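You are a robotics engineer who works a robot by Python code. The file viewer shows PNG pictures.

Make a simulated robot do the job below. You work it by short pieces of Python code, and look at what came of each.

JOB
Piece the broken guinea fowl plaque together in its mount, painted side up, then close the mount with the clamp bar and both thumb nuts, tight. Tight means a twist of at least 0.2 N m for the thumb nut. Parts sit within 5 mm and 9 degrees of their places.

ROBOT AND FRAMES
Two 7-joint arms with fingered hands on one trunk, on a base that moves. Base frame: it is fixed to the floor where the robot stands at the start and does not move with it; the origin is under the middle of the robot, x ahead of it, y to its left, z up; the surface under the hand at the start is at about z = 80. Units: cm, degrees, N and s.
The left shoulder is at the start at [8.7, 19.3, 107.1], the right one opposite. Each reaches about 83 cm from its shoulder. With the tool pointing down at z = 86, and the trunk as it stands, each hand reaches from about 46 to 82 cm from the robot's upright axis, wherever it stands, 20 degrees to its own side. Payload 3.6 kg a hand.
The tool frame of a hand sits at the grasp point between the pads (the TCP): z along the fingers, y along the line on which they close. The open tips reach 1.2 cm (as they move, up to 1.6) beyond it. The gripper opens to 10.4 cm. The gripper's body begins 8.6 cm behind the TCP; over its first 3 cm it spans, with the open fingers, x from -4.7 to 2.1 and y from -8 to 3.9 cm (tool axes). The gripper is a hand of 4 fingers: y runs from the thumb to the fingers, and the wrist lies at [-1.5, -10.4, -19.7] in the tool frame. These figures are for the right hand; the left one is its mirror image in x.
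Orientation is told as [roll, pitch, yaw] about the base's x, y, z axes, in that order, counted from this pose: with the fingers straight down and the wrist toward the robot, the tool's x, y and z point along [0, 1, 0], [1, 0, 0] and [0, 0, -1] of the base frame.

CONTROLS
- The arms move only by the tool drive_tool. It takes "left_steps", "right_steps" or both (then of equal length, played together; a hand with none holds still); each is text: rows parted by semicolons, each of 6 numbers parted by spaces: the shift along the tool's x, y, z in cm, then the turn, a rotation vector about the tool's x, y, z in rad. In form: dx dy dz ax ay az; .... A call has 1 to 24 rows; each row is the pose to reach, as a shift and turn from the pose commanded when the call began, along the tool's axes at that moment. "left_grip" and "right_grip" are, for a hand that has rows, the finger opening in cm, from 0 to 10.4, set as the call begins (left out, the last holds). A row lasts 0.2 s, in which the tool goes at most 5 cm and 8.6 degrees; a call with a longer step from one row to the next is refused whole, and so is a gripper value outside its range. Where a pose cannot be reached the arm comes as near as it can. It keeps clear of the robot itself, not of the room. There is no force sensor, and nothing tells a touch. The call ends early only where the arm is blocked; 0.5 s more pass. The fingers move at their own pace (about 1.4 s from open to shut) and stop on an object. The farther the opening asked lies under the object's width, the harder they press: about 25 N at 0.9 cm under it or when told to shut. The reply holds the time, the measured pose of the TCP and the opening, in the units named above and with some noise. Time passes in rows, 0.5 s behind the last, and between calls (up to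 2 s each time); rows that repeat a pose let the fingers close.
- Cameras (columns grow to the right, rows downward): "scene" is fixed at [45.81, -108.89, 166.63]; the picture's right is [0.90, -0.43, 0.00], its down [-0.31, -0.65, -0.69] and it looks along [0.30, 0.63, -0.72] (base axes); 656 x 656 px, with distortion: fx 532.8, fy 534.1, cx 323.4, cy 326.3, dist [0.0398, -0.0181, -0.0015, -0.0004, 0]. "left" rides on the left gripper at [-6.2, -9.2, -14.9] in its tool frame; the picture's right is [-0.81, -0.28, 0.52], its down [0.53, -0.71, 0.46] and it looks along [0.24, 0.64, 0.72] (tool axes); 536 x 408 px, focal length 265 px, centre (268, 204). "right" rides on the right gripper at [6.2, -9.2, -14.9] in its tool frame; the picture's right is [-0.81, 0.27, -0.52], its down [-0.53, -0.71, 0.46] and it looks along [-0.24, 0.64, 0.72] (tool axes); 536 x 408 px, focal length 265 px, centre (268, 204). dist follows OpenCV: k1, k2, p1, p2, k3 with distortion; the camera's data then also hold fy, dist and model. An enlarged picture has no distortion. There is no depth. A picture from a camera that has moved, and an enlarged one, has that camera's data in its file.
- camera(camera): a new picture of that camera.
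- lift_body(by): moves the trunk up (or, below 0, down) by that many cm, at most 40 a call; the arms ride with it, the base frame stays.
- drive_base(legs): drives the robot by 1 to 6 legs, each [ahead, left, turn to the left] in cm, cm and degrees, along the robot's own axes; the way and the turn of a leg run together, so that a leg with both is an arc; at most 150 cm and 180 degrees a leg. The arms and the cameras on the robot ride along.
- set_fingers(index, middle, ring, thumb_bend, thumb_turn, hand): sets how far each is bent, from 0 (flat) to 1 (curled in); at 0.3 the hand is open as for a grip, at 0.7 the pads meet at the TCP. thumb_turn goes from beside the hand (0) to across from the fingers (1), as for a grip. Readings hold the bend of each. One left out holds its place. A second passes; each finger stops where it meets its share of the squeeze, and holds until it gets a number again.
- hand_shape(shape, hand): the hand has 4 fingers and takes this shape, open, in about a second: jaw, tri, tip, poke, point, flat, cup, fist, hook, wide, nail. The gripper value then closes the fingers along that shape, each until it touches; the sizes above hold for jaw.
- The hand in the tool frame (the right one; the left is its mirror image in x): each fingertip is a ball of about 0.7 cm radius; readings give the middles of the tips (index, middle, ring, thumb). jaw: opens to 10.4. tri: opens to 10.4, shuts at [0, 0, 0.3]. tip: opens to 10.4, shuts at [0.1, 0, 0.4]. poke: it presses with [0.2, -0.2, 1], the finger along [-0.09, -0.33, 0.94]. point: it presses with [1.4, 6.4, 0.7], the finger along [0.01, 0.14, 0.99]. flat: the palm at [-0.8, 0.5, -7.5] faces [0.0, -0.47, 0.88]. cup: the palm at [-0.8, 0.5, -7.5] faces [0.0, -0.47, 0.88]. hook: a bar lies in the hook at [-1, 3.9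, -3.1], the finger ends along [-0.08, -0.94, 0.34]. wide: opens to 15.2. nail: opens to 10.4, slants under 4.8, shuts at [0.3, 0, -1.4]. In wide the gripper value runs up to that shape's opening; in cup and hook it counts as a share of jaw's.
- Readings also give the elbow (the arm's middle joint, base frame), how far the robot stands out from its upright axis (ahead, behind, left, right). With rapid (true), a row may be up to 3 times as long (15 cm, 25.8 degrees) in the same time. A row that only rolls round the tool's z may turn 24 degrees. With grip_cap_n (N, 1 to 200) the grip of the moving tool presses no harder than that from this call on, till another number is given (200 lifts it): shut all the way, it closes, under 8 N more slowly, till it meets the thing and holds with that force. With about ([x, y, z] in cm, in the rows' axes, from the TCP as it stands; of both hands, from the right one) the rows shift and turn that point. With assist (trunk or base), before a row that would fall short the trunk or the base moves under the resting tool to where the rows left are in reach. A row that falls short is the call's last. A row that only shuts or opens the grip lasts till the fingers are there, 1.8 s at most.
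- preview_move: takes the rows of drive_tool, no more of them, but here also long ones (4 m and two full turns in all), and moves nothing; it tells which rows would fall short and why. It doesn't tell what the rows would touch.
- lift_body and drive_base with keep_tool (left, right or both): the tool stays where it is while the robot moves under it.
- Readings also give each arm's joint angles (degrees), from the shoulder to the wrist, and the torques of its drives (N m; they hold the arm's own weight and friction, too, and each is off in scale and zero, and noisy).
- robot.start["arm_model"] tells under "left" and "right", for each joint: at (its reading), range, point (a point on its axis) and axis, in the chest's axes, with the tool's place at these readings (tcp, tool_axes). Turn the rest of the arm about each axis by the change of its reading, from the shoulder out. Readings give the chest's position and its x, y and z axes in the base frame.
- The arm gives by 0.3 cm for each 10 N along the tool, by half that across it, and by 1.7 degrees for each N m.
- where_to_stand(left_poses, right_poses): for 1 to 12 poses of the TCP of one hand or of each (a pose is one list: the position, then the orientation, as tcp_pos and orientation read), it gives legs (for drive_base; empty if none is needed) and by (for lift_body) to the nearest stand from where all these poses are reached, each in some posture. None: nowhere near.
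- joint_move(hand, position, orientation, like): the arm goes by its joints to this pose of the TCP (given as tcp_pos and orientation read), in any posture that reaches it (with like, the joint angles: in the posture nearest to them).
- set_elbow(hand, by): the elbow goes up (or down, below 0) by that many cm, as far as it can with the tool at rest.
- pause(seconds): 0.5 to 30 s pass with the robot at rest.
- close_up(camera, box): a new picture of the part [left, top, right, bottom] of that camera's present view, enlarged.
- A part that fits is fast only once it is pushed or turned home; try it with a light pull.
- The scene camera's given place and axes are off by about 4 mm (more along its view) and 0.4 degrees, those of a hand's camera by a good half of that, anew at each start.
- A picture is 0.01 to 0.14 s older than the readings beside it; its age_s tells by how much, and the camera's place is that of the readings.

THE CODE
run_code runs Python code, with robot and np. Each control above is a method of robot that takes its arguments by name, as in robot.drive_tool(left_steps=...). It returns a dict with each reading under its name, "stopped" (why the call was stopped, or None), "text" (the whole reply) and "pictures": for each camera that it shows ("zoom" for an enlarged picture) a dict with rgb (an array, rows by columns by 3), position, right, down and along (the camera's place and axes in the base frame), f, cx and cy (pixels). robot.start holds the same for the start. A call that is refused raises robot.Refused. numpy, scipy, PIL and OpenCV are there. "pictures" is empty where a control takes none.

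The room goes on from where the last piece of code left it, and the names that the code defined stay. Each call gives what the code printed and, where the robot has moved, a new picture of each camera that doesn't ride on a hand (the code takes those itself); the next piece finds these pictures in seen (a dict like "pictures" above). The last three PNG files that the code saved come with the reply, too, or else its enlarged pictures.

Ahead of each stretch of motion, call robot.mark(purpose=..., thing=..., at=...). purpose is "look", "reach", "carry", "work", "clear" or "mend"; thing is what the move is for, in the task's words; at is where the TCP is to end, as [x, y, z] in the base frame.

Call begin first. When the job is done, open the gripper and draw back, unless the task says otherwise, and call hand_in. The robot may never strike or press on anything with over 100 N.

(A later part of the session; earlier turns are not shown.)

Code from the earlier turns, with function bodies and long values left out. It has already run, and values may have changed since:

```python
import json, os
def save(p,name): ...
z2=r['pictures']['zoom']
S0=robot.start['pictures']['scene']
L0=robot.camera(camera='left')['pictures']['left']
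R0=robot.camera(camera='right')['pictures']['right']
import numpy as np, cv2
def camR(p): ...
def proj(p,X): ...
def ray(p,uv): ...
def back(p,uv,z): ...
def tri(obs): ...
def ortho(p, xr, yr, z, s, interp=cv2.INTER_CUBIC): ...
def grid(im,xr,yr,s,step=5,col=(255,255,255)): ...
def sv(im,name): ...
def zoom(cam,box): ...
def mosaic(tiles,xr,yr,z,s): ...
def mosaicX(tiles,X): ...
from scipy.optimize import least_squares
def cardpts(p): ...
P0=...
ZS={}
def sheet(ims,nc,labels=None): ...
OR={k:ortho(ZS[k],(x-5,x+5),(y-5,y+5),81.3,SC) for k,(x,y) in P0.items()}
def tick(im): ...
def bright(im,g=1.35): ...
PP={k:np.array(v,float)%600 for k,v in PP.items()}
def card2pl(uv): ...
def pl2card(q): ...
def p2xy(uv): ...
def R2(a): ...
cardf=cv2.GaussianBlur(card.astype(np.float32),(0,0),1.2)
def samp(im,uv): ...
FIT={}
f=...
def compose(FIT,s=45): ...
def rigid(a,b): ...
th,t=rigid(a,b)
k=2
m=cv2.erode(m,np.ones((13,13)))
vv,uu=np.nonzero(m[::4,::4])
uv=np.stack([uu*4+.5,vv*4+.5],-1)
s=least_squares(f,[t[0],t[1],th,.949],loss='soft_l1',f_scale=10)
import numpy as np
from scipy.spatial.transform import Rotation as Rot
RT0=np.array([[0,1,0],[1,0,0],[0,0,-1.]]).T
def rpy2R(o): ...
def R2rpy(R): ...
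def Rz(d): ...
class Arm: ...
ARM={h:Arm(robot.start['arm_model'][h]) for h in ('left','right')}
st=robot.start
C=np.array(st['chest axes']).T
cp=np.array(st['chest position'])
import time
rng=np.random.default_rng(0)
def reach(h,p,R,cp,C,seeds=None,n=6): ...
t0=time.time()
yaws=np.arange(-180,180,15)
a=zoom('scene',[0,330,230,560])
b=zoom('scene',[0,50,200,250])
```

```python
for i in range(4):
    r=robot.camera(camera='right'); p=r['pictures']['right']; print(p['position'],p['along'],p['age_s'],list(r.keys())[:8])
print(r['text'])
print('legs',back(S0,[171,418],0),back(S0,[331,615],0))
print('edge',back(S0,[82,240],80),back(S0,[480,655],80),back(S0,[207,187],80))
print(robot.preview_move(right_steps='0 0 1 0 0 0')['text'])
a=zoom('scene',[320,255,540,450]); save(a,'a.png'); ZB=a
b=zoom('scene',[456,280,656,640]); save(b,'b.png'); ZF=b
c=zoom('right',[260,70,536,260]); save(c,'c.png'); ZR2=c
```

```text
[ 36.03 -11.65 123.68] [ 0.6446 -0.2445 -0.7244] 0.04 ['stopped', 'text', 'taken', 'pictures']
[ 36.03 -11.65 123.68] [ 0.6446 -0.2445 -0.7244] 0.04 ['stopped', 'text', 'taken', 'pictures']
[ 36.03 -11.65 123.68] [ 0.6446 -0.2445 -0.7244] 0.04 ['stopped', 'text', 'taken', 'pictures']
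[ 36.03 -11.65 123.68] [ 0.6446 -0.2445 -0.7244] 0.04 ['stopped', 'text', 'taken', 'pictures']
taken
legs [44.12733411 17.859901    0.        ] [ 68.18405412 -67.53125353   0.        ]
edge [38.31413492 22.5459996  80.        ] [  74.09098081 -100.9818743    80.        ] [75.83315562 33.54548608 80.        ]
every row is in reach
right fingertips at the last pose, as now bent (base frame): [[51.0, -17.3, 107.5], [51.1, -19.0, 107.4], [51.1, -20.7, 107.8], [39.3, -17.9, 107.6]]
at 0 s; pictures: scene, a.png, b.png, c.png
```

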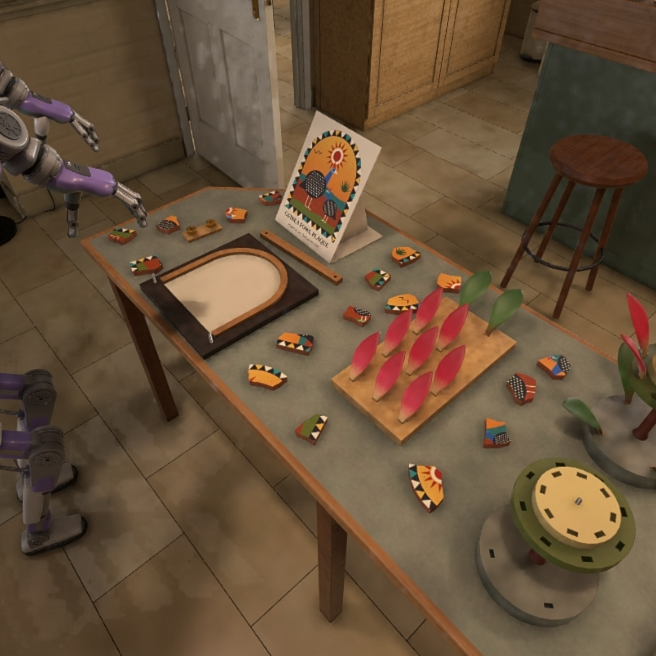

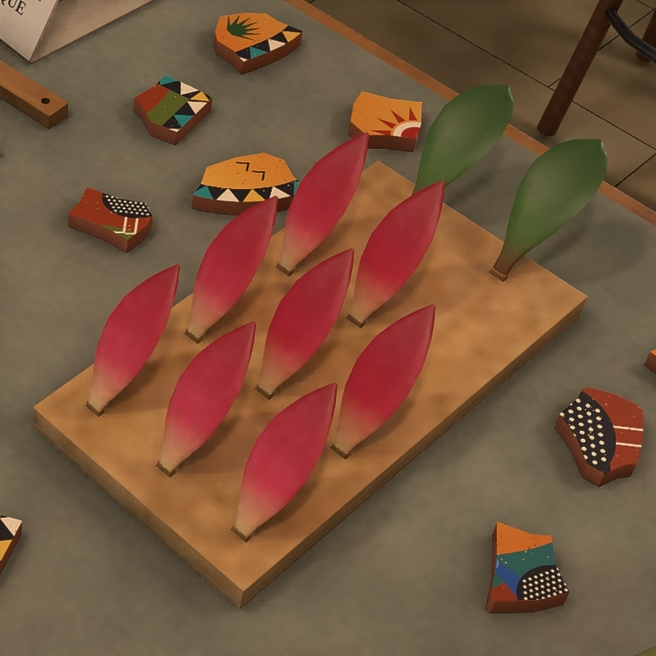

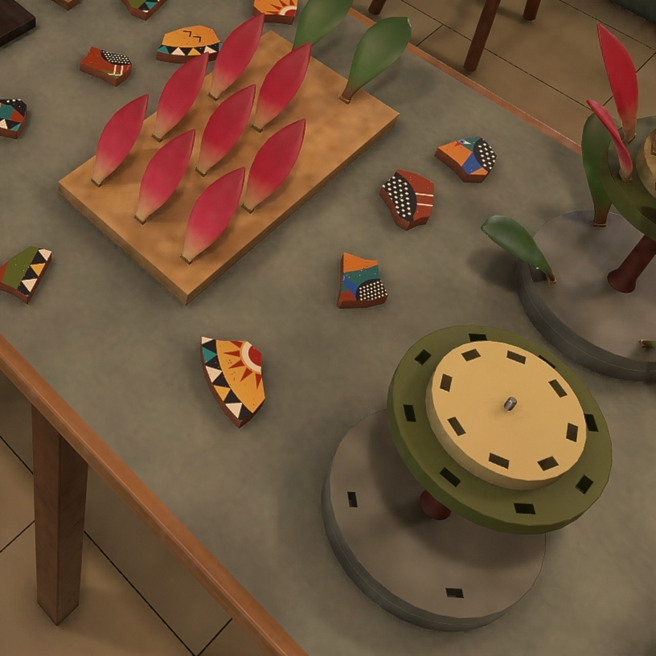

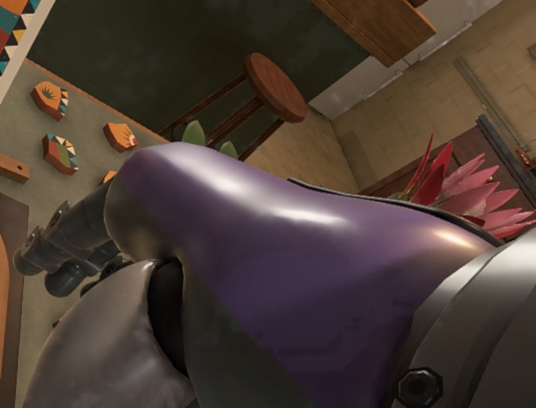

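```python
open('reg.py','w').write('''
def polyc(P):
    x,y=P[:,0],P[:,1]; x1,y1=np.roll(x,-1),np.roll(y,-1); c=x*y1-x1*y; A=c.sum()/2
    return np.array([((x+x1)*c).sum(),((y+y1)*c).sum()])/(6*A),A
def boxfor(p,X,pad=1.15,minw=None):
    uv=proj(p,X); c=(uv.min(0)+uv.max(0))/2; h,w=p['rgb'].shape[:2]
    s=max((uv.max(0)-uv.min(0))[0]/w,(uv.max(0)-uv.min(0))[1]/h)*pad; s=min(max(s,1/6.),1)
    bw,bh=w*s,h*s; l=min(max(c[0]-bw/2,0),w-bw); t=min(max(c[1]-bh/2,0),h-bh)
    return [l,t,l+bw,t+bh]
def pose3(T,q):  # T=(R,t): local (2d) -> world
    return q@T[0][:,:2].T+T[1]
def flatT(x,y,th,z): return (Rz(th),np.array([x,y,z],float))
def register(p,k,T,dof=3,search=0.0,sth=0,mask=None,TPL_=None,axes=None):
    """photometric alignment of template k; dof 3 = in its plane, 4 = + normal, 6 = all"""
    tp=(TPL_ or TPL)[k]; q=tp['q']; img=p['rgb'].astype(np.float32); h,w=img.shape[:2]
    u0=proj(p,pose3(T,np.array([[0,0],[1,0],[0,1.]]))); ppc=np.sqrt(abs(np.linalg.det(u0[1:]-u0[0])))
    def mk(x):
        x=np.r_[x,np.zeros(6-len(x))]
        return (T[0]@Rot.from_rotvec([x[4],x[5],x[2]]).as_matrix(),T[1]+T[0]@np.array([x[0],x[1],x[3]]))
    uv=proj(p,pose3(T,q)); ok=(uv[:,0]>8)&(uv[:,0]<w-8)&(uv[:,1]>8)&(uv[:,1]<h-8)
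    if mask is not None: ok&=mask(pose3(T,q))
    x=np.zeros(dof)
    for lev,sg in enumerate(SIG):
        im=cv2.GaussianBlur(img,(0,0),max(sg*ppc,.6)); col=tp['col'][lev][ok]; qq=q[ok]
        if lev==0: col=col[::3]; qq=qq[::3]
        def f(x,raw=False):
            c=samp(im,proj(p,pose3(mk(x),qq))); g=np.median((col+8)/(c+8),0); r=c*g-col
            w_=1/(1+(r*r).sum(1,keepdims=True)/600); g=(w_*c*col).sum(0)/((w_*c*c).sum(0)+1e-6)
            return (c*g-col).ravel()
        if lev==0 and search>0:
            best=(1e9,x); n=int(round(search/.2))
            for a in np.radians(np.arange(-sth,sth+.1,5)):
                for dx in np.arange(-n,n+1)*.2:
                    for dy in np.arange(-n,n+1)*.2:
                        xx=np.zeros(dof); xx[:3]=dx,dy,a; e=np.log1p(f(xx)**2/100).mean()
                        if e<best[0]: best=(e,xx)
            x=best[1]
        nd=3 if lev==0 else dof; rest=x[nd:]
        def jac(y):
            J=[]
            for i in range(nd):
                d=np.zeros(nd); d[i]=[.01,.01,.004,.01,.004,.004][i]; J.append((f(np.r_[y+d,rest])-f(np.r_[y-d,rest]))/(2*d[i]))
            return np.array(J).T
        s=least_squares(lambda y:f(np.r_[y,rest]),x[:nd],jac=jac,loss='cauchy',f_scale=8,x_scale=np.array([1,1,.4,2,1,1])[:nd],max_nfev=25,xtol=1e-4,ftol=1e-5); x=np.r_[s.x,rest]
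    return mk(x),float(np.median(np.abs(s.fun))),float((np.abs(s.fun.reshape(-1,3)).max(1)<20).mean()*ok.mean())
def drawpoly(im,p,X,col=(0,255,0),closed=True):
    cv2.polylines(im,[np.round((proj(p,X)-.5)*16).astype(np.int32)],closed,col,1,cv2.LINE_AA,4)
''')
exec(open('reg.py').read())
SIG=[.15,.07,.035]
# templates: local frame = plaque axes (X right,Y up), origin at the centroid
def build_templates(ZSc,ztop,PPpx):
    TPL={}; POSE={}
    for k in P0:
        x0,y0=P0[k]; p=ZSc[k]
        Wp=back(p,PPpx[k],ztop); c,A=polyc(Wp[:,:2])
        th=-90-np.degrees(FIT[k][2])
        T=flatT(c[0],c[1],th,ztop); poly=(Wp[:,:2]-c)@T[0][:2,:2]
        if A<0: poly=poly[::-1]
        s=40; v,u=np.mgrid[0:12*s,0:12*s]; Q=np.stack([(u+.5)/s-6,6-(v+.5)/s],-1)
        uv=(proj(p,pose3(T,Q))-.5).astype(np.float32); im=cv2.remap(p['rgb'],uv[...,0],uv[...,1],cv2.INTER_CUBIC)
        m=np.zeros(im.shape[:2],np.uint8); cv2.fillPoly(m,[np.round(np.stack([(poly[:,0]+6)*s,(6-poly[:,1])*s],-1)).astype(np.int32)],1)
        if k in (11,12):
            red=(im[...,0]>1.9*im[...,1].astype(int))&(im[...,2]>1.02*im[...,1].astype(int))&(im[...,0]>90)
            m[cv2.dilate(cv2.morphologyEx(red.astype(np.uint8),cv2.MORPH_OPEN,np.ones((5,5))),np.ones((9,9)))>0]=0
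        m=cv2.erode(m,np.ones((7,7))); mm=m[::3,::3]>0; q=Q[::3,::3][mm]
        TPL[k]=dict(q=q,poly=poly,im=im,col=[cv2.GaussianBlur(im.astype(np.float32),(0,0),sg*s)[::3,::3][mm] for sg in SIG]); POSE[k]=T
    return TPL,POSE
PPpx={}
for k,(x0,y0) in P0.items():
    q=p2xy(PP[k]); PPpx[k]=proj(ZS[k],np.stack([x0+q[:,1],y0-q[:,0],np.full(len(q),81.3)],-1))
TPL,POSE=build_templates(ZS,81.3,PPpx)
OBS=[]  # (cam, time id, shard, zoom picture, local pts, pixel pts)
ims=[]
for cam,P,kk in (('left',L0,[1,2,3,4,5]),('right',R0,[3,4,5,9,10])):
    for k in kk:
        z=zoom(cam,boxfor(P,pose3(POSE[k],TPL[k]['poly']),1.6))
        t0=time.time(); T,e,fr=register(z,k,POSE[k],3,search=1.6); T,e,fr=register(z,k,T,4)
        print(cam,k,(T[1]-POSE[k][1]).round(2),round(e,1),round(fr,2),round(time.time()-t0,1))
        im=z['rgb'].copy(); drawpoly(im,z,pose3(T,TPL[k]['poly'])); ims.append(im); OBS.append((cam,0,k,z,T))
sv(sheet(ims,4),'a.png')
```

```text
left 1 [-0.38 -0.22  0.12] 3.6 0.97 1.1
left 2 [-0.29 -0.31 -0.  ] 6.3 0.92 0.8
left 3 [-0.07 -0.45 -0.17] 2.6 0.86 0.9
left 4 [-0.25 -0.55 -0.03] 15.7 0.51 0.9
left 5 [-0.35 -0.24  0.16] 4.0 0.97 1.1
right 3 [-0.27  0.02 -0.35] 1.3 1.0 1.6
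right 4 [-0.37 -0.17 -0.26] 5.0 0.96 1.2
right 5 [-0.53  0.14 -0.04] 2.2 1.0 1.3
right 9 [-0.36 -0.23 -0.31] 10.2 0.53 1.2
right 10 [-0.07 -0.34 -0.49] 4.0 0.63 1.2
at 0 s; pictures: none, as the robot has not moved
```

View /workdir/runs/start0/a.png

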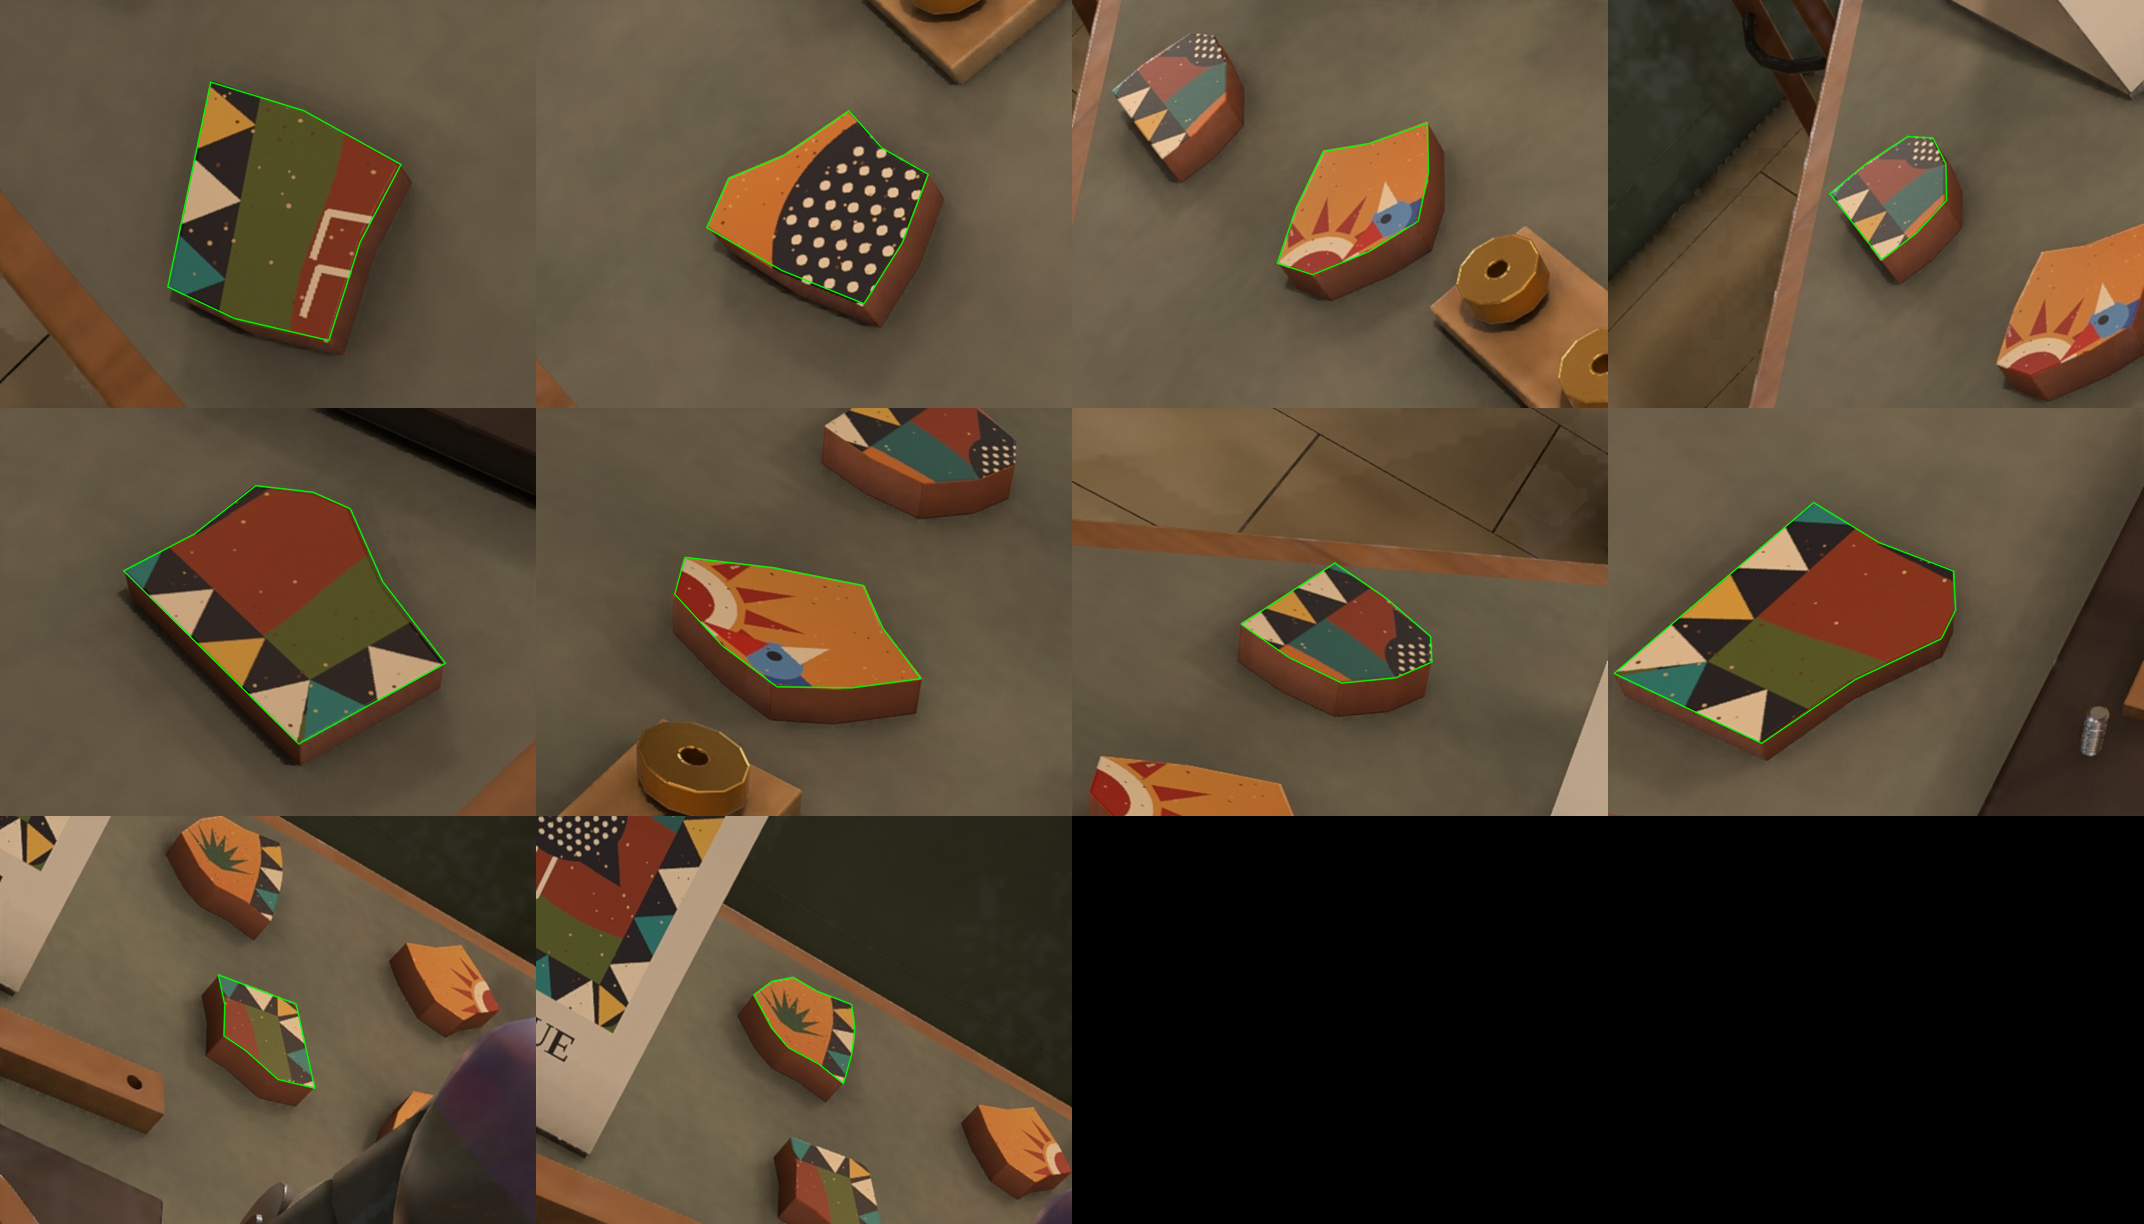

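```python
src=open('reg.py').read()
src=src.replace("""            c=samp(im,proj(p,pose3(mk(x),qq))); g=np.median((col+8)/(c+8),0); r=c*g-col
            w_=1/(1+(r*r).sum(1,keepdims=True)/600); g=(w_*c*col).sum(0)/((w_*c*c).sum(0)+1e-6)
            return (c*g-col).ravel()""","""            c=samp(im,proj(p,pose3(mk(x),qq))); g=np.median((col+8)/(c+8),0); r=c*g-col; b=0
            for _ in range(2):
                w_=1/(1+(r*r).sum(1,keepdims=True)/600); sw=w_.sum(); mc=(w_*c).sum(0)/sw; mt=(w_*col).sum(0)/sw
                g0=mt/(mc+1e-3); g=((w_*(c-mc)*(col-mt)).sum(0)+sw*150*g0)/((w_*(c-mc)**2).sum(0)+sw*150); g=np.clip(g,.8*g0,1.6*g0); b=mt-g*mc; r=c*g+b-col
            return r.ravel()""")
open('reg.py','w').write(src); exec(src)
open('ba.py','w').write('''
def corr(p,d,n=None):
    R=camR(p); R=Rot.from_matrix(R).as_matrix(); q=dict(p); pos=p['position']+R.T@d[:3]; R=Rot.from_rotvec(np.radians(d[3:6])).as_matrix()@R
    if n is not None: pos=pos+n[:3]; R=R@Rot.from_rotvec(np.radians(n[3:6])).as_matrix().T
    q['position']=pos; q['right'],q['down'],q['along']=R; q['raw']={k:p[k] for k in ('position','right','down','along')}
    return q
def meta(p):
    q={k:v for k,v in p.items() if k not in('rgb','raw')}
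    if 'raw' in p: q.update(p['raw'])
    return q
QP=np.array([[1.6,0],[-1.6,0],[0,1.6],[0,-1.6]])
def addobs(cam,tid,inst,p,T,sig=0.015):
    uv=proj(p,pose3(T,QP)); ppc=np.linalg.norm(uv[0]-uv[1])/3.2/2+np.linalg.norm(uv[2]-uv[3])/3.2/2
    BOBS.append(dict(cam=cam,tid=tid,inst=inst,p=meta(p),uv=uv,sig=sig*ppc))
    if inst not in INST: INST[inst]=np.array([T[1][0],T[1][1],np.degrees(np.arctan2(T[0][1,0],T[0][0,0]))])
def bundle(verbose=True):
    from scipy.sparse import lil_matrix
    cams=['scene','left','right']; insts=sorted({o['inst'] for o in BOBS},key=str); tids=sorted({(o['cam'],o['tid']) for o in BOBS if o['cam']!='scene'},key=str)
    ii={k:21+3*i for i,k in enumerate(insts)}; n0=21+3*len(insts); ti={k:n0+6*i for i,k in enumerate(tids)}; N=n0+6*len(tids)
    x0=np.zeros(N); x0[:18]=np.r_[CAL['scene'],CAL['left'],CAL['right']]; x0[18:21]=CAL['zt'],CAL['zm'],CAL['s']
    for k in insts: x0[ii[k]:ii[k]+3]=INST[k]
    pr=np.r_[[.4,.4,.7,.4,.4,.4],[.22]*3,[.23]*3,[.22]*3,[.23]*3]; pn=np.array([.05,.05,.05,.05,.05,.05])
    def one(o,x):
        ci=cams.index(o['cam'])*6; n=None if ci==0 else x[ti[(o['cam'],o['tid'])]:][:6]
        p=corr(o['p'],x[ci:ci+6],n); a=x[ii[o['inst']]:][:3]; z=x[18] if o['inst'][1]=='t' else x[19]
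        return ((proj(p,pose3(flatT(a[0],a[1],a[2],z),QP*x[20]))-o['uv'])/o['sig']).ravel()
    def pri(x): return np.r_[x[:18]/pr,(x[18]-81.4)/2,(x[19]-83.4)/2,(x[20]-1)/.05,(x[n0:].reshape(-1,6)/pn).ravel()]
    def f(x): return np.concatenate([one(o,x) for o in BOBS]+[pri(x)])
    M=8*len(BOBS); S=lil_matrix((M+21+N-n0,N),dtype=int)
    for j,o in enumerate(BOBS):
        ci=cams.index(o['cam'])*6; cols=list(range(ci,ci+6))+[18,19,20]+list(range(ii[o['inst']],ii[o['inst']]+3))
        if ci: t=ti[(o['cam'],o['tid'])]; cols+=list(range(t,t+6))
        for c in cols: S[8*j:8*j+8,c]=1
    for j in range(21): S[M+j,j]=1
    for j in range(N-n0): S[M+21+j,n0+j]=1
    from scipy.optimize._numdiff import approx_derivative,group_columns
    S=S.tocsr(); G=group_columns(S); x=x0
    for it in range(5):
        r=f(x); J=approx_derivative(f,x,method='2-point',abs_step=1e-4,sparsity=(S,G),f0=r).toarray()
        w=np.ones(len(r))
        if it>1: w[:M]=np.repeat(1/np.sqrt(1+(r[:M].reshape(-1,8)**2).mean(1)/4),8)
        H=(J*w[:,None]).T@(J*w[:,None]); x=x-np.linalg.solve(H,(J*w[:,None]).T@(r*w))
    r=f(x); sd=np.sqrt(np.diag(np.linalg.inv(H)))
    CAL.update(scene=x[:6],left=x[6:12],right=x[12:18],zt=x[18],zm=x[19],s=x[20])
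    for k in insts: INST[k]=x[ii[k]:ii[k]+3]
    NOISE.update({k:x[ti[k]:ti[k]+6] for k in tids})
    if verbose:
        for i,c in enumerate(cams): print(c,x[6*i:6*i+6].round(3),'+-',sd[6*i:6*i+6].round(2))
        print('zt,zm,s',x[18:21].round(4),sd[18:21].round(3),'rms',np.sqrt((r[:M]**2).mean()).round(2),'worst',np.sqrt((r[:M].reshape(-1,8)**2).mean(1)).max().round(1),'noise rms',np.sqrt((x[n0:].reshape(-1,6)**2).mean(0)).round(3))
    return r[:M].reshape(-1,8)
''')
exec(open('ba.py').read())
BOBS=[]; INST={}; NOISE={}; CAL=dict(scene=np.zeros(6),left=np.zeros(6),right=np.zeros(6),zt=81.3,zm=83.4,s=1.)
for k in P0: addobs('scene',0,(k,'t',0),ZS[k],POSE[k])
for cam,tid,k,z,T in OBS:
    T,e,fr=register(z,k,T,6); print(cam,k,round(e,1),round(fr,2),(T[1]-POSE[k][1]).round(2),T[0][:,2].round(3)); addobs(cam,tid,(k,'t',0),z,T)
r=bundle(); print(np.sqrt((r**2).mean(1)).round(1))
```

```text
left 1 1.3 1.0 [-0.41 -0.23  0.18] [0.003 0.033 0.999]
left 2 1.7 1.0 [-0.32 -0.31  0.05] [-0.001  0.016  1.   ]
left 3 1.5 1.0 [-0.24 -0.46 -0.02] [0.002 0.011 1.   ]
left 4 11.1 0.79 [-0.02 -0.54 -0.19] [0.002 0.011 1.   ]
left 5 1.3 1.0 [-0.28 -0.29  0.01] [-0.012  0.009  1.   ]
right 3 0.9 1.0 [-0.48 -0.12 -0.13] [0.004 0.005 1.   ]
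right 4 1.8 0.98 [-0.48 -0.24 -0.17] [0.004 0.005 1.   ]
right 5 0.7 1.0 [-0.58  0.08  0.13] [0.009 0.017 1.   ]
right 9 3.8 0.96 [-0.36 -0.23 -0.31] [0.003 0.005 1.   ]
right 10 2.3 0.93 [-0.06 -0.34 -0.5 ] [0.002 0.004 1.   ]
scene [-0.162 -0.33  -0.435  0.244  0.055 -0.175] +- [0.31 0.23 0.48 0.03 0.1  0.09]
left [ 0.055  0.105  0.082  0.059  0.336 -0.279] +- [0.17 0.17 0.16 0.1  0.12 0.12]
right [ 0.11  -0.013  0.036 -0.133 -0.018  0.009] +- [0.16 0.15 0.15 0.09 0.08 0.1 ]
zt,zm,s [81.2771 83.4     0.9997] [0.238 2.    0.005] rms 0.32 worst 0.5 noise rms [0.003 0.004 0.005 0.015 0.004 0.002]
[0.3 0.3 0.4 0.4 0.3 0.2 0.3 0.2 0.3 0.2 0.2 0.2 0.3 0.2 0.2 0.2 0.2 0.4
 0.3 0.3 0.5 0.4 0.2 0.3 0.4 0.3 0.5]
at 0 s; pictures: none, as the robot has not moved
```

```python
def cz(cam,box): return corr(zoom(cam,box),CAL[cam])
def zat(cam,P,X,r):
    X=np.array(X,float); pts=X+np.array([[r,0,0],[-r,0,0],[0,r,0],[0,-r,0],[0,0,r],[0,0,-r]]); return cz(cam,boxfor(P,pts,1.0))
MZ={}
ims=[]
for nm,X in (('L',[51.3,-5,83]),('R',[57.5,-25.5,83])):
    for cam,P in (('scene',S0),('left',L0),('right',R0)):
        z=zat(cam,P,X,3); MZ[nm,cam]=z; im=np.zeros((656,656,3),np.uint8); h,w=z['rgb'].shape[:2]; im[:h,:w]=bright(z['rgb'],1.7); ims.append(im)
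sv(sheet(ims,3),'a.png')
```

```text
at 0 s; pictures: a.png
```

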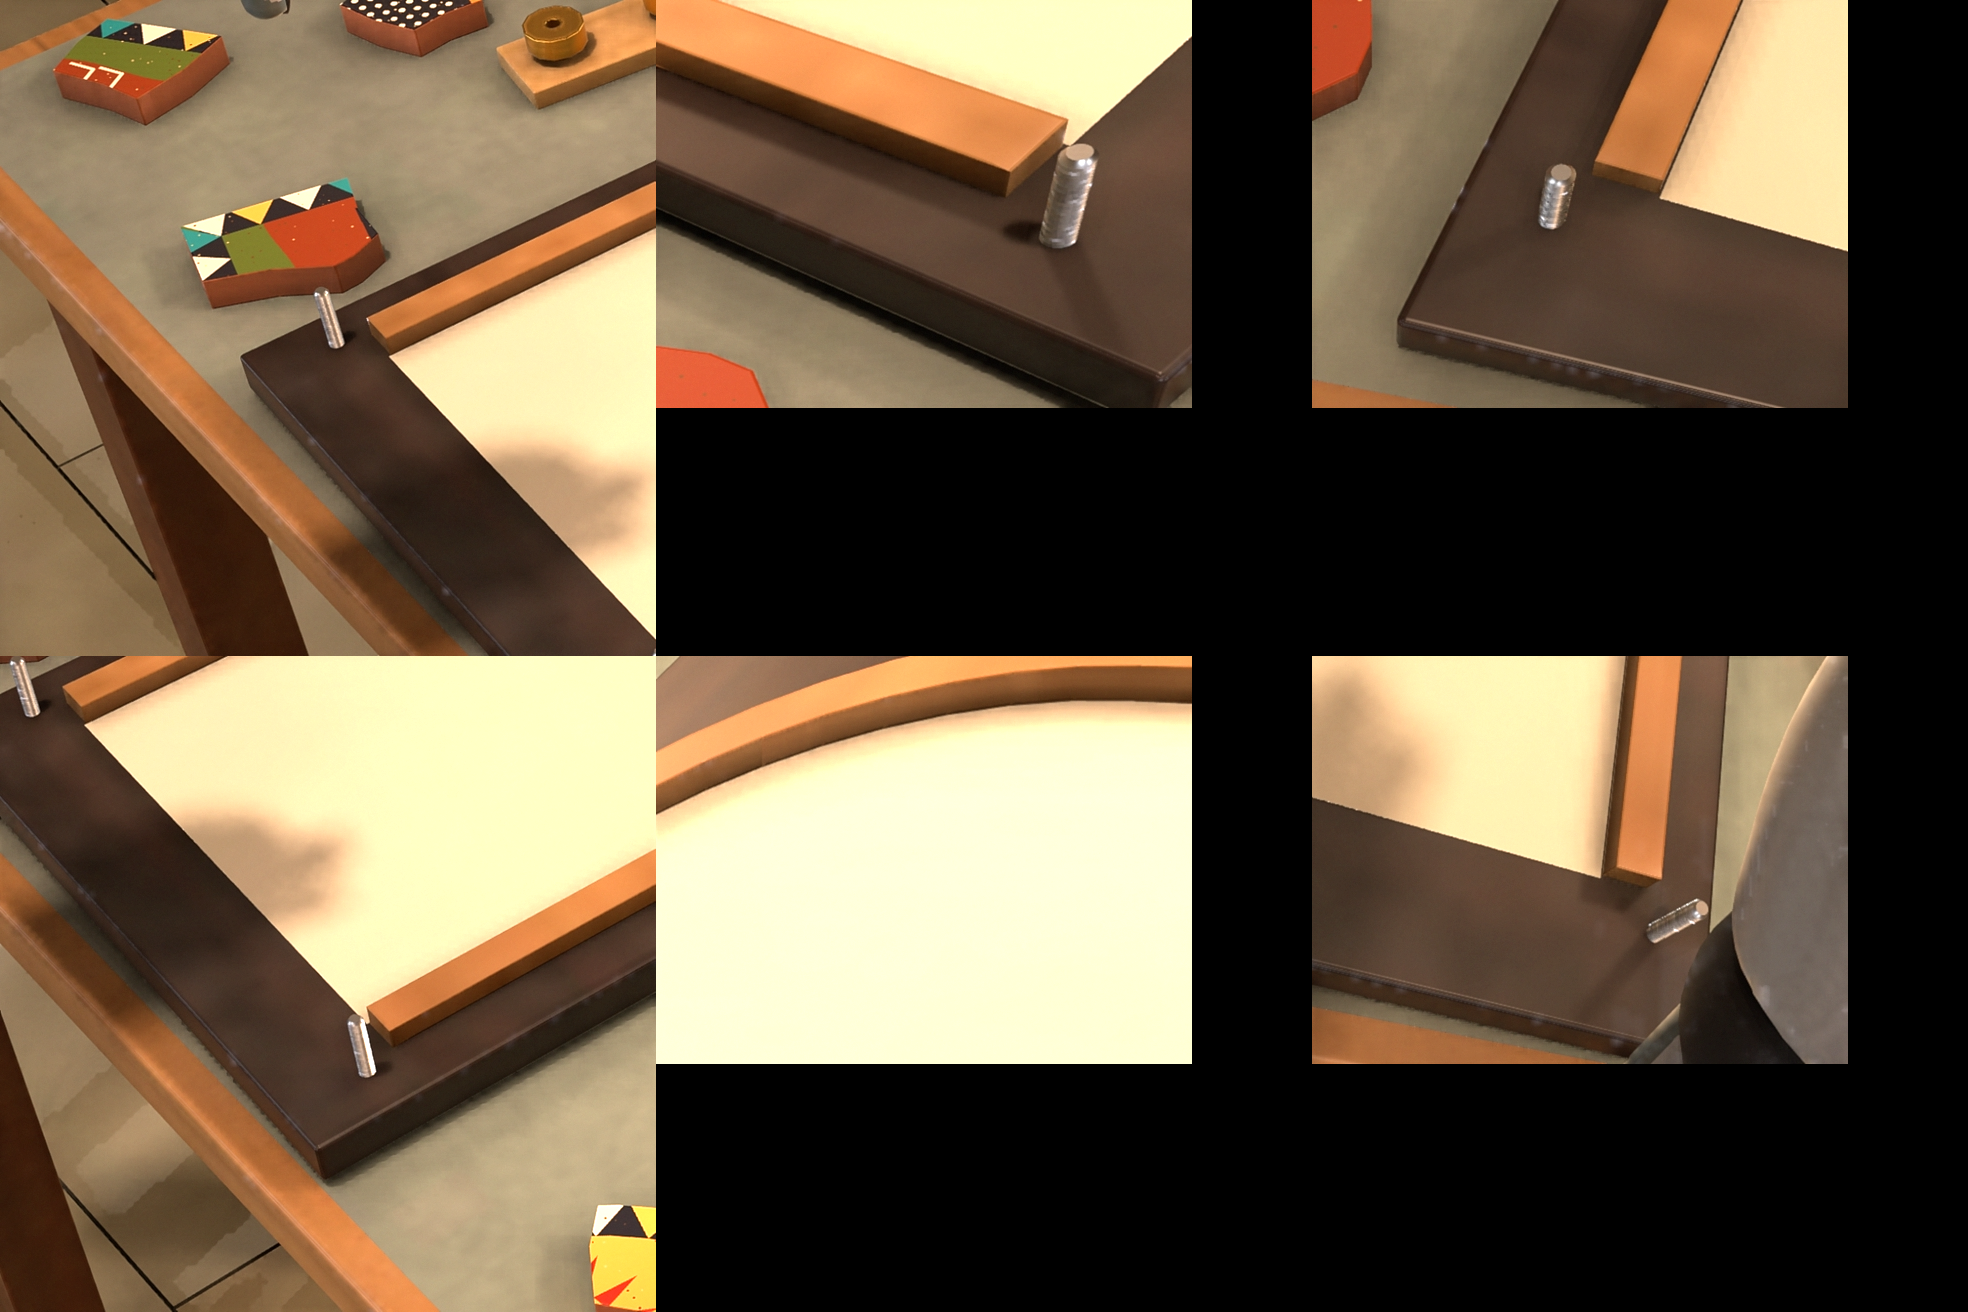

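```python
def T3(nm,obs):
    X,e=tri([(MZ[a,b],(np.array(uv,float)%656)) for (a,b),uv in obs]); print(nm,X.round(2),np.round(e,2)); return X
Ls,Ll,Lr,Rs,Rr=('L','scene'),('L','left'),('L','right'),('R','scene'),('R','right')
cL=T3('cream L',[(Ls,(389.5,357.5)),(Lr,(1660.5,198.5)),(Rs,(85,724.5))])
T3('rim L top outer',[(Ls,(367,319)),(Ll,(1007,171)),(Lr,(1595,162))])
T3('rim L top inner',[(Ls,(384,334)),(Ll,(1067,120)),(Lr,(1662,181))])
T3('rim L bot outer',[(Ll,(1005,196)),(Lr,(1594,174))])
sL=T3('stud L top',[(Ls,(321,291)),(Ll,(1079,153)),(Lr,(1563,172))])
T3('stud L base',[(Ls,(337,344)),(Ll,(1058,238)),(Lr,(1551,220))])
sR=T3('stud R top',[(Rs,(355,1018)),(Rr,(1701,908))])
T3('stud R base',[(Rs,(368,1072)),(Rr,(1656,934))])
T3('rim R top inner',[(Rs,(367,1007)),(Rr,(1616,868))])
T3('rim R top outer',[(Rs,(391,1031)),(Rr,(1662,880))])
T3('base corner',[(Ls,(241,357)),(Ll,(1162,377)),(Lr,(1400,322))])
cR=back(MZ[Rr],np.array([1600.5,878])%656,cL[2]); print(cR,np.linalg.norm(cR-cL),np.degrees(np.arctan2(*(cR-cL)[1::-1]))+90, np.linalg.norm(sR-sL),np.degrees(np.arctan2(*(sR-sL)[1::-1]))+90)
```

```text
cream L [52.79 -6.32 81.89] [0.03 0.01 0.03]
rim L top outer [52.51 -4.7  82.74] [0.03 0.06 0.03]
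rim L top inner [52.83 -6.15 82.88] [0.05 0.04 0.07]
rim L bot outer [52.55 -4.73 81.87] [0. 0.]
stud L top [51.13 -4.65 84.66] [0.02 0.01 0.02]
stud L base [51.1  -4.64 81.87] [0.02 0.03 0.04]
stud R top [ 57.24 -29.03  84.68] [0.01 0.01]
stud R base [ 57.24 -29.1   81.91] [0. 0.]
rim R top inner [ 58.04 -26.85  82.75] [0.01 0.01]
rim R top outer [ 58.46 -28.37  82.77] [0.01 0.01]
base corner [47.52 -3.6  81.79] [0.03 0.04 0.03]
[ 57.94557195 -26.80648539  81.89178473] 21.12561631739658 14.114925310493334 25.127467160054145 14.064212863792093
at 0 s; pictures: none, as the robot has not moved
```

```python
ZSc={k:corr(ZS[k],CAL['scene']) for k in ZS}
TPL,POSE=build_templates(ZSc,CAL['zt'],PPpx)
# register templates on the card again (rigid + common scale)
def fitcard(k,x0,s):
    tp=TPL[k]; q=tp['q']; col=tp['col'][2]
    def f(p):
        c=samp(cardf,pl2card((s or p[3])*(q@R2(p[2]).T+p[:2]))); g=(c*col).sum(0)/(c*c).sum(0); return (c*g-col).ravel()
    return least_squares(f,x0,loss='soft_l1',f_scale=10).x
GO={}
for k in P0:
    p=FIT[k]; c=polyc(p[3]*p2xy(PP[k])@R2(p[2]).T+p[:2])[0]/.949
    GO[k]=fitcard(k,[c[0],c[1],0,.949],None)
print([round(GO[k][3],4) for k in GO]); s_=np.median([GO[k][3] for k in GO]); print(20/s_)
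for k in P0: GO[k]=fitcard(k,GO[k][:3],20/21.1)
print({k:(GO[k][:2].round(2).tolist(),round(np.degrees(GO[k][2]),1)) for k in GO})
MO=np.r_[(cL+cR)[:2]/2,81.88]; MA=14.1
def m2w(q,z=0): q=np.asarray(q,float); return MO+q@Rz(MA-90)[:,:2].T+[0,0,z]
def w2m(X): return ((np.asarray(X,float)[...,:2]-MO[:2])@Rz(MA-90)[:2,:2])
def mview(p,z=0,s=36,xr=(-14,14),yr=(-5,27)):
    v,u=np.mgrid[0:int((yr[1]-yr[0])*s),0:int((xr[1]-xr[0])*s)]; Q=np.stack([xr[0]+(u+.5)/s,yr[1]-(v+.5)/s],-1)
    return mosaicX(p if isinstance(p,list) else [p],m2w(Q,z))
def mdraw(im,P,col=(0,255,0),s=36,xr=(-14,14),yr=(-5,27),closed=True):
    cv2.polylines(im,[np.round((np.stack([(P[:,0]-xr[0])*s,(yr[1]-P[:,1])*s],-1)-.5)*16).astype(np.int32)],closed,col,1,cv2.LINE_AA,4)
POLY={k:TPL[k]['poly']@R2(GO[k][2]).T+GO[k][:2] for k in P0}
zr_=cz('right',[75,100,295,290]); zs_=cz('scene',[135,205,320,390])
ims=[]
for z in (zr_,zs_):
    im=mview(z)
    for k in POLY: mdraw(im,POLY[k],(0,0,255))
    ims.append(im)
sv(np.hstack(ims)[:,18:-18],'a.png')
```

```text
[np.float64(0.9488), np.float64(0.9509), np.float64(0.9479), np.float64(0.9479), np.float64(0.9486), np.float64(0.951), np.float64(0.9506), np.float64(0.9512), np.float64(0.948), np.float64(0.9493), np.float64(0.9484), np.float64(0.9497), np.float64(0.9469), np.float64(0.9485), np.float64(0.9497), np.float64(0.9459), np.float64(0.9495)]
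21.078203317561638
{1: ([-3.39, 2.29], np.float64(0.4)), 2: ([-4.2, 11.73], np.float64(0.2)), 3: ([2.81, 16.02], np.float64(0.2)), 4: ([8.43, 7.72], np.float64(0.2)), 5: ([-8.14, 3.81], np.float64(0.3)), 6: ([-8.43, 10.73], np.float64(0.2)), 7: ([5.59, 19.77], np.float64(0.1)), 8: ([3.44, 5.12], np.float64(0.1)), 9: ([7.88, 2.3], np.float64(0.1)), 10: ([7.89, 13.75], np.float64(0.2)), 11: ([-6.93, 17.85], np.float64(0.2)), 12: ([-2.17, 16.52], np.float64(0.2)), 13: ([1.93, 1.86], np.float64(0.2)), 14: ([-0.95, 21.65], np.float64(0.1)), 15: ([4.27, 9.14], np.float64(0.1)), 16: ([-2.34, 6.91], np.float64(0.1)), 17: ([0.78, 11.46], np.float64(0.0))}
at 0 s; pictures: a.png
```

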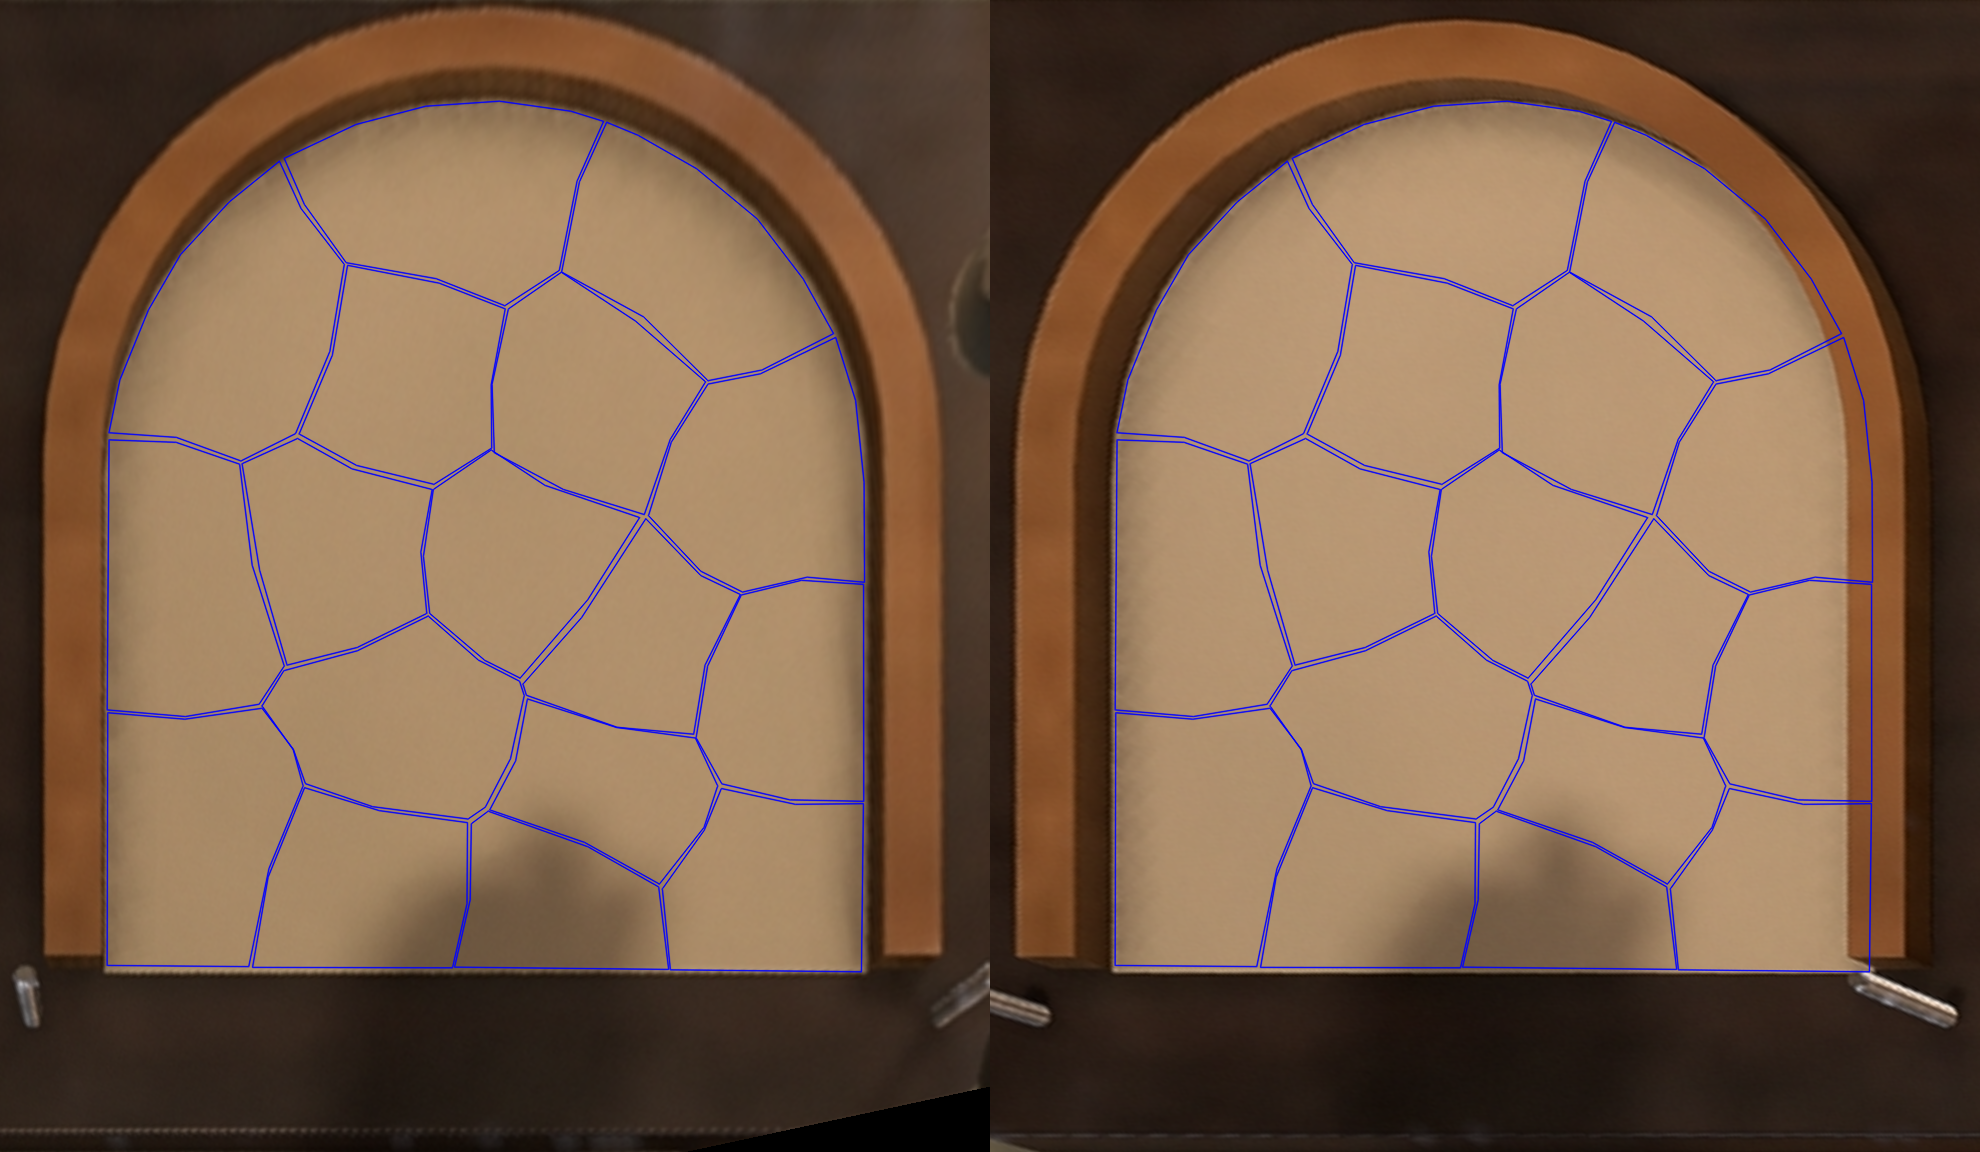

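```python
open('geo.py','w').write('''
def sdist(pts,P):
    """signed distance of pts (n,2) to polygon P (negative inside), and nearest points"""
    a=P; b=np.roll(P,-1,0); e=b-a; d=pts[:,None]-a; t=np.clip((d*e).sum(-1)/(e*e).sum(-1),0,1); v=d-t[...,None]*e; D=np.hypot(v[...,0],v[...,1]).min(1)
    y=pts[:,1:2]; c=((a[:,1]>y)!=(b[:,1]>y))&(pts[:,0:1]<a[:,0]+(y-a[:,1])*e[:,0]/np.where(e[:,1]==0,1e-12,e[:,1]))
    return np.where(c.sum(1)%2==1,-D,D)
def dens(P,st=.3,ends=True):
    out=[]
    for a,b in zip(P,np.roll(P,-1,0)):
        n=max(1,int(np.ceil(np.linalg.norm(b-a)/st))); t=(np.arange(n)+(0 if ends else .5))/n; out.append(a+t[:,None]*(b-a))
    return np.vstack(out)
def archd(pts,R,H):
    """distance inside the arch (positive inside)"""
    cy=H-R; return np.where(pts[:,1]>cy,R-np.hypot(pts[:,0],pts[:,1]-cy),R-np.abs(pts[:,0]))
def tf(P,g): return P@R2(g[2]).T+g[:2]
''')
exec(open('geo.py').read())
K=list(P0); LP={k:TPL[k]['poly'] for k in K}
prs=[]
for k in K:
    S_=dens(LP[k],.6,False); Wp=tf(S_,GO[k])
    for j in K:
        if j!=k:
            m=np.abs(sdist(Wp,POLY[j]))<.2
            if m.any(): prs.append((k,j,S_[m]))
    m=archd(Wp,10.55,24.26)<.22
    if m.any(): prs.append((k,'a',S_[m]))
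    m=Wp[:,1]<.22
    if m.any(): prs.append((k,'b',S_[m]))
def f(x):
    G={k:x[3*i:3*i+3] for i,k in enumerate(K)}; g,R,H=x[51:54]; A=x[54:60]; r=[]
    for k,j,S_ in prs:
        Wp=tf(S_,G[k])
        r.append((archd(Wp,R,H)-g/2)/.05 if j=='a' else (Wp[:,1]-g/2)/.03 if j=='b' else (sdist(Wp,tf(LP[j],G[j]))-g)/.06)
    for k in K:
        c=GO[k][:2]; r.append((G[k][:2]-c-A[:2]-A[2:].reshape(2,2)@(c-[0,12]))/.02); r.append([(G[k][2]-GO[k][2]-(A[4]-A[3])/2)/.004])
    r.append([A[2]/.002,A[5]/.002]); return np.concatenate(r)
s=least_squares(f,np.r_[np.concatenate([GO[k][:3] for k in K]),.08,10.55,24.26,np.zeros(6)],loss='soft_l1'); print(s.x[51:].round(4),np.sqrt((s.fun**2).mean()))
GOAL={k:s.x[3*i:3*i+3] for i,k in enumerate(K)}; POLY={k:tf(LP[k],GOAL[k]) for k in K}
RR,RH=10.68,24.26+.13
DP={k:dens(POLY[k],.3) for k in K}
angs=np.arange(-180,180,5)  # withdrawal direction, 0 = straight down, + = toward right
def dirv(a): a=np.radians(a); return np.array([np.sin(a),-np.cos(a)])
BL={}
for k in K:
    for j in K+['rim']:
        if j==k: continue
        if j!='rim' and sdist(DP[k],POLY[j]).min()>2.6: BL[k,j]=np.zeros(len(angs),bool); continue
        b=[]
        for a in angs:
            D=np.array([.3,.6,1,1.5,2,2.5])[:,None,None]*dirv(a); pts=(DP[k][None]+D).reshape(-1,2)
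            if j=='rim': b.append((archd(pts[pts[:,1]>0],RR,RH)<0).any())
            else: b.append(min(sdist(pts,POLY[j]).min(),sdist((POLY[j][None]-D).reshape(-1,2),POLY[k]).min())<-0.02)
        BL[k,j]=np.array(b)
def cone(k,placed):
    b=BL[k,'rim'].copy()
    for j in placed: b|=BL[k,j]
    return angs[~b]
from functools import lru_cache
@lru_cache(None)
def bestord(placed):
    if len(placed)==0: return 0.,()
    out=(1e9,())
    for k in placed:
        rest=placed-{k}; c=cone(k,rest)
        if len(c)==0: continue
        # must be reachable from the open end: nothing placed lies mostly below it
        if any(GOAL[j][1]<GOAL[k][1]-3.2 for j in rest): continue
        v,o=bestord(rest); v+=1/len(c)
        if v<out[0]: out=(v,o+(k,))
    return out
v,order=bestord(frozenset(K)); print(v,order)
for i,k in enumerate(order): c=cone(k,order[:i]); print(k,c.min(),c.max())
```

```text
[ 9.29000e-02  1.05566e+01  2.41007e+01  4.20000e-03 -6.19000e-02
  1.50000e-03 -3.60000e-03  8.00000e-03 -1.10000e-03] 0.4003203061692716
2.386444519532755 (7, 14, 11, 12, 3, 6, 2, 17, 10, 15, 16, 4, 8, 9, 5, 1, 13)
7 -105 20
14 -55 -20
11 0 30
12 -10 70
3 0 50
6 0 70
2 15 65
17 5 60
10 -20 0
15 -30 45
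16 -35 30
4 -10 0
8 -15 30
9 -25 0
5 0 20
1 -10 75
13 0 5
at 0 s; pictures: none, as the robot has not moved
```

```python
ZBc=corr(ZB,CAL['scene']); ZFc=corr(ZF,CAL['scene']); ZR2c=corr(ZR2,CAL['right']); S0c=corr(S0,CAL['scene'])
brd=[back(ZBc,u,82.0) for u in [(34,411),(241,592),(587,296),(376,161)]]; print(np.round(brd,1))
eu=(brd[2]-brd[1]); eu/=np.linalg.norm(eu); print(np.degrees(np.arctan2(eu[1],eu[0])))
print('leaf tips',tri([(ZBc,(510,88)),(ZR2c,(196,121))]),tri([(ZBc,(602,141)),(ZR2c,(228,141))]))
PET=[]
for b,t in [((96,408),(178,266)),((166,468),(254,323)),((243,534),(335,384)),((195,336),(277,197)),((267,392),(353,249)),((342,450),(434,305)),((287,269),(367,135)),((357,319),(443,182)),((420,195),(510,88)),((499,274),(602,141))]:
    B=back(ZBc,b,82.0); n=np.array([-eu[1],eu[0],0]); d=ray(ZBc,t); T_=ZBc['position']+d*((B-ZBc['position'])@n/(d@n)); PET.append((B,T_)); print(B.round(1),T_.round(1))
# stands
c1=back(ZFc,(435,505),82.5); print('stand1',c1,back(ZFc,(325,490),82.5))
for z in (92,95,98): print(z,back(ZFc,(505,412),z),back(ZFc,(388,395),z-1.5))
print('stand2',back(ZFc,(620,282),82.5),back(ZFc,(517,275),82.5),'leaf',back(ZFc,(553,280),82.5),[back(ZFc,(483,222),z).round(1) for z in (86,89,92)])
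z2c=corr(z2,CAL['scene']); print('card',cardpts([87.82,9.175,.2283,.5207,24.24,30.28])[3].round(1))
print('card TR',tri([(z2c,(511,182)),(corr(R0,CAL['right']),(315,8))]),'BL',tri([(z2c,(95,461)),(corr(R0,CAL['right']),(157,80))]),'BR',tri([(z2c,(308,628)),(corr(R0,CAL['right']),(251,131))]))
```

```text
[[ 75.8 -49.7  82. ]
 [ 81.  -67.8  82. ]
 [116.1 -57.8  82. ]
 [110.7 -39.4  82. ]]
15.924466970801255
leaf tips (array([118.78930909, -43.01175113,  89.2098978 ]), [0.0233955706598487, 0.02339557065984343]) (array([121.11081717, -50.59287545,  89.14065406]), [0.014331556182257107, 0.014331556182311751])
[ 79.7 -51.3  82. ] [ 86.4 -49.4  91. ]
[ 81.5 -57.7  82. ] [ 88.3 -55.7  91. ]
[ 83.3 -64.2  82. ] [ 89.9 -62.4  91.4]
[ 88.9 -48.7  82. ] [ 95.6 -46.8  91.1]
[ 90.8 -55.2  82. ] [ 97.4 -53.3  91.3]
[ 92.6 -61.5  82. ] [ 99.3 -59.6  91.1]
[ 98.2 -46.1  82. ] [104.8 -44.2  91. ]
[100.  -52.4  82. ] [106.8 -50.4  90.9]
[111.5 -44.   82. ] [120.6 -41.4  87.3]
[111.8 -53.3  82. ] [121.1 -50.6  89.1]
stand1 [ 88.96870034 -94.64781869  82.5       ] [ 81.38186547 -89.56364667  82.5       ]
92 [ 94.15101384 -92.98301876  92.        ] [ 87.48667503 -87.31287657  90.5       ]
95 [ 92.21484872 -93.61734411  95.        ] [ 85.84914913 -88.15665179  93.5       ]
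98 [ 90.2786836  -94.25166946  98.        ] [ 84.21162324 -89.00042701  96.5       ]
stand2 [120.4993918  -85.65690344  82.5       ] [111.86474593 -80.54747205  82.5       ] leaf [114.66926057 -82.5616298   82.5       ] [array([110.6, -75.5,  86. ]), array([108.2, -76.8,  89. ]), array([105.8, -78. ,  92. ])]
card [[ 87.8   9.2  80.1]
 [ 93.3 -14.4  80.1]
 [108.  -11.  106.4]
 [102.5  12.6 106.4]]
card TR (array([107.68317206, -11.39587799, 106.45242411]), [0.04331608429060818, 0.043316084290608334]) BL (array([87.49948021,  8.69956899, 80.37182294]), [0.15692791655291616, 0.1569279165529412]) BR (array([ 92.75508729, -14.84141308,  80.39433062]), [0.004746329981928644, 0.004746329981929392])
at 0 s; pictures: none, as the robot has not moved
```

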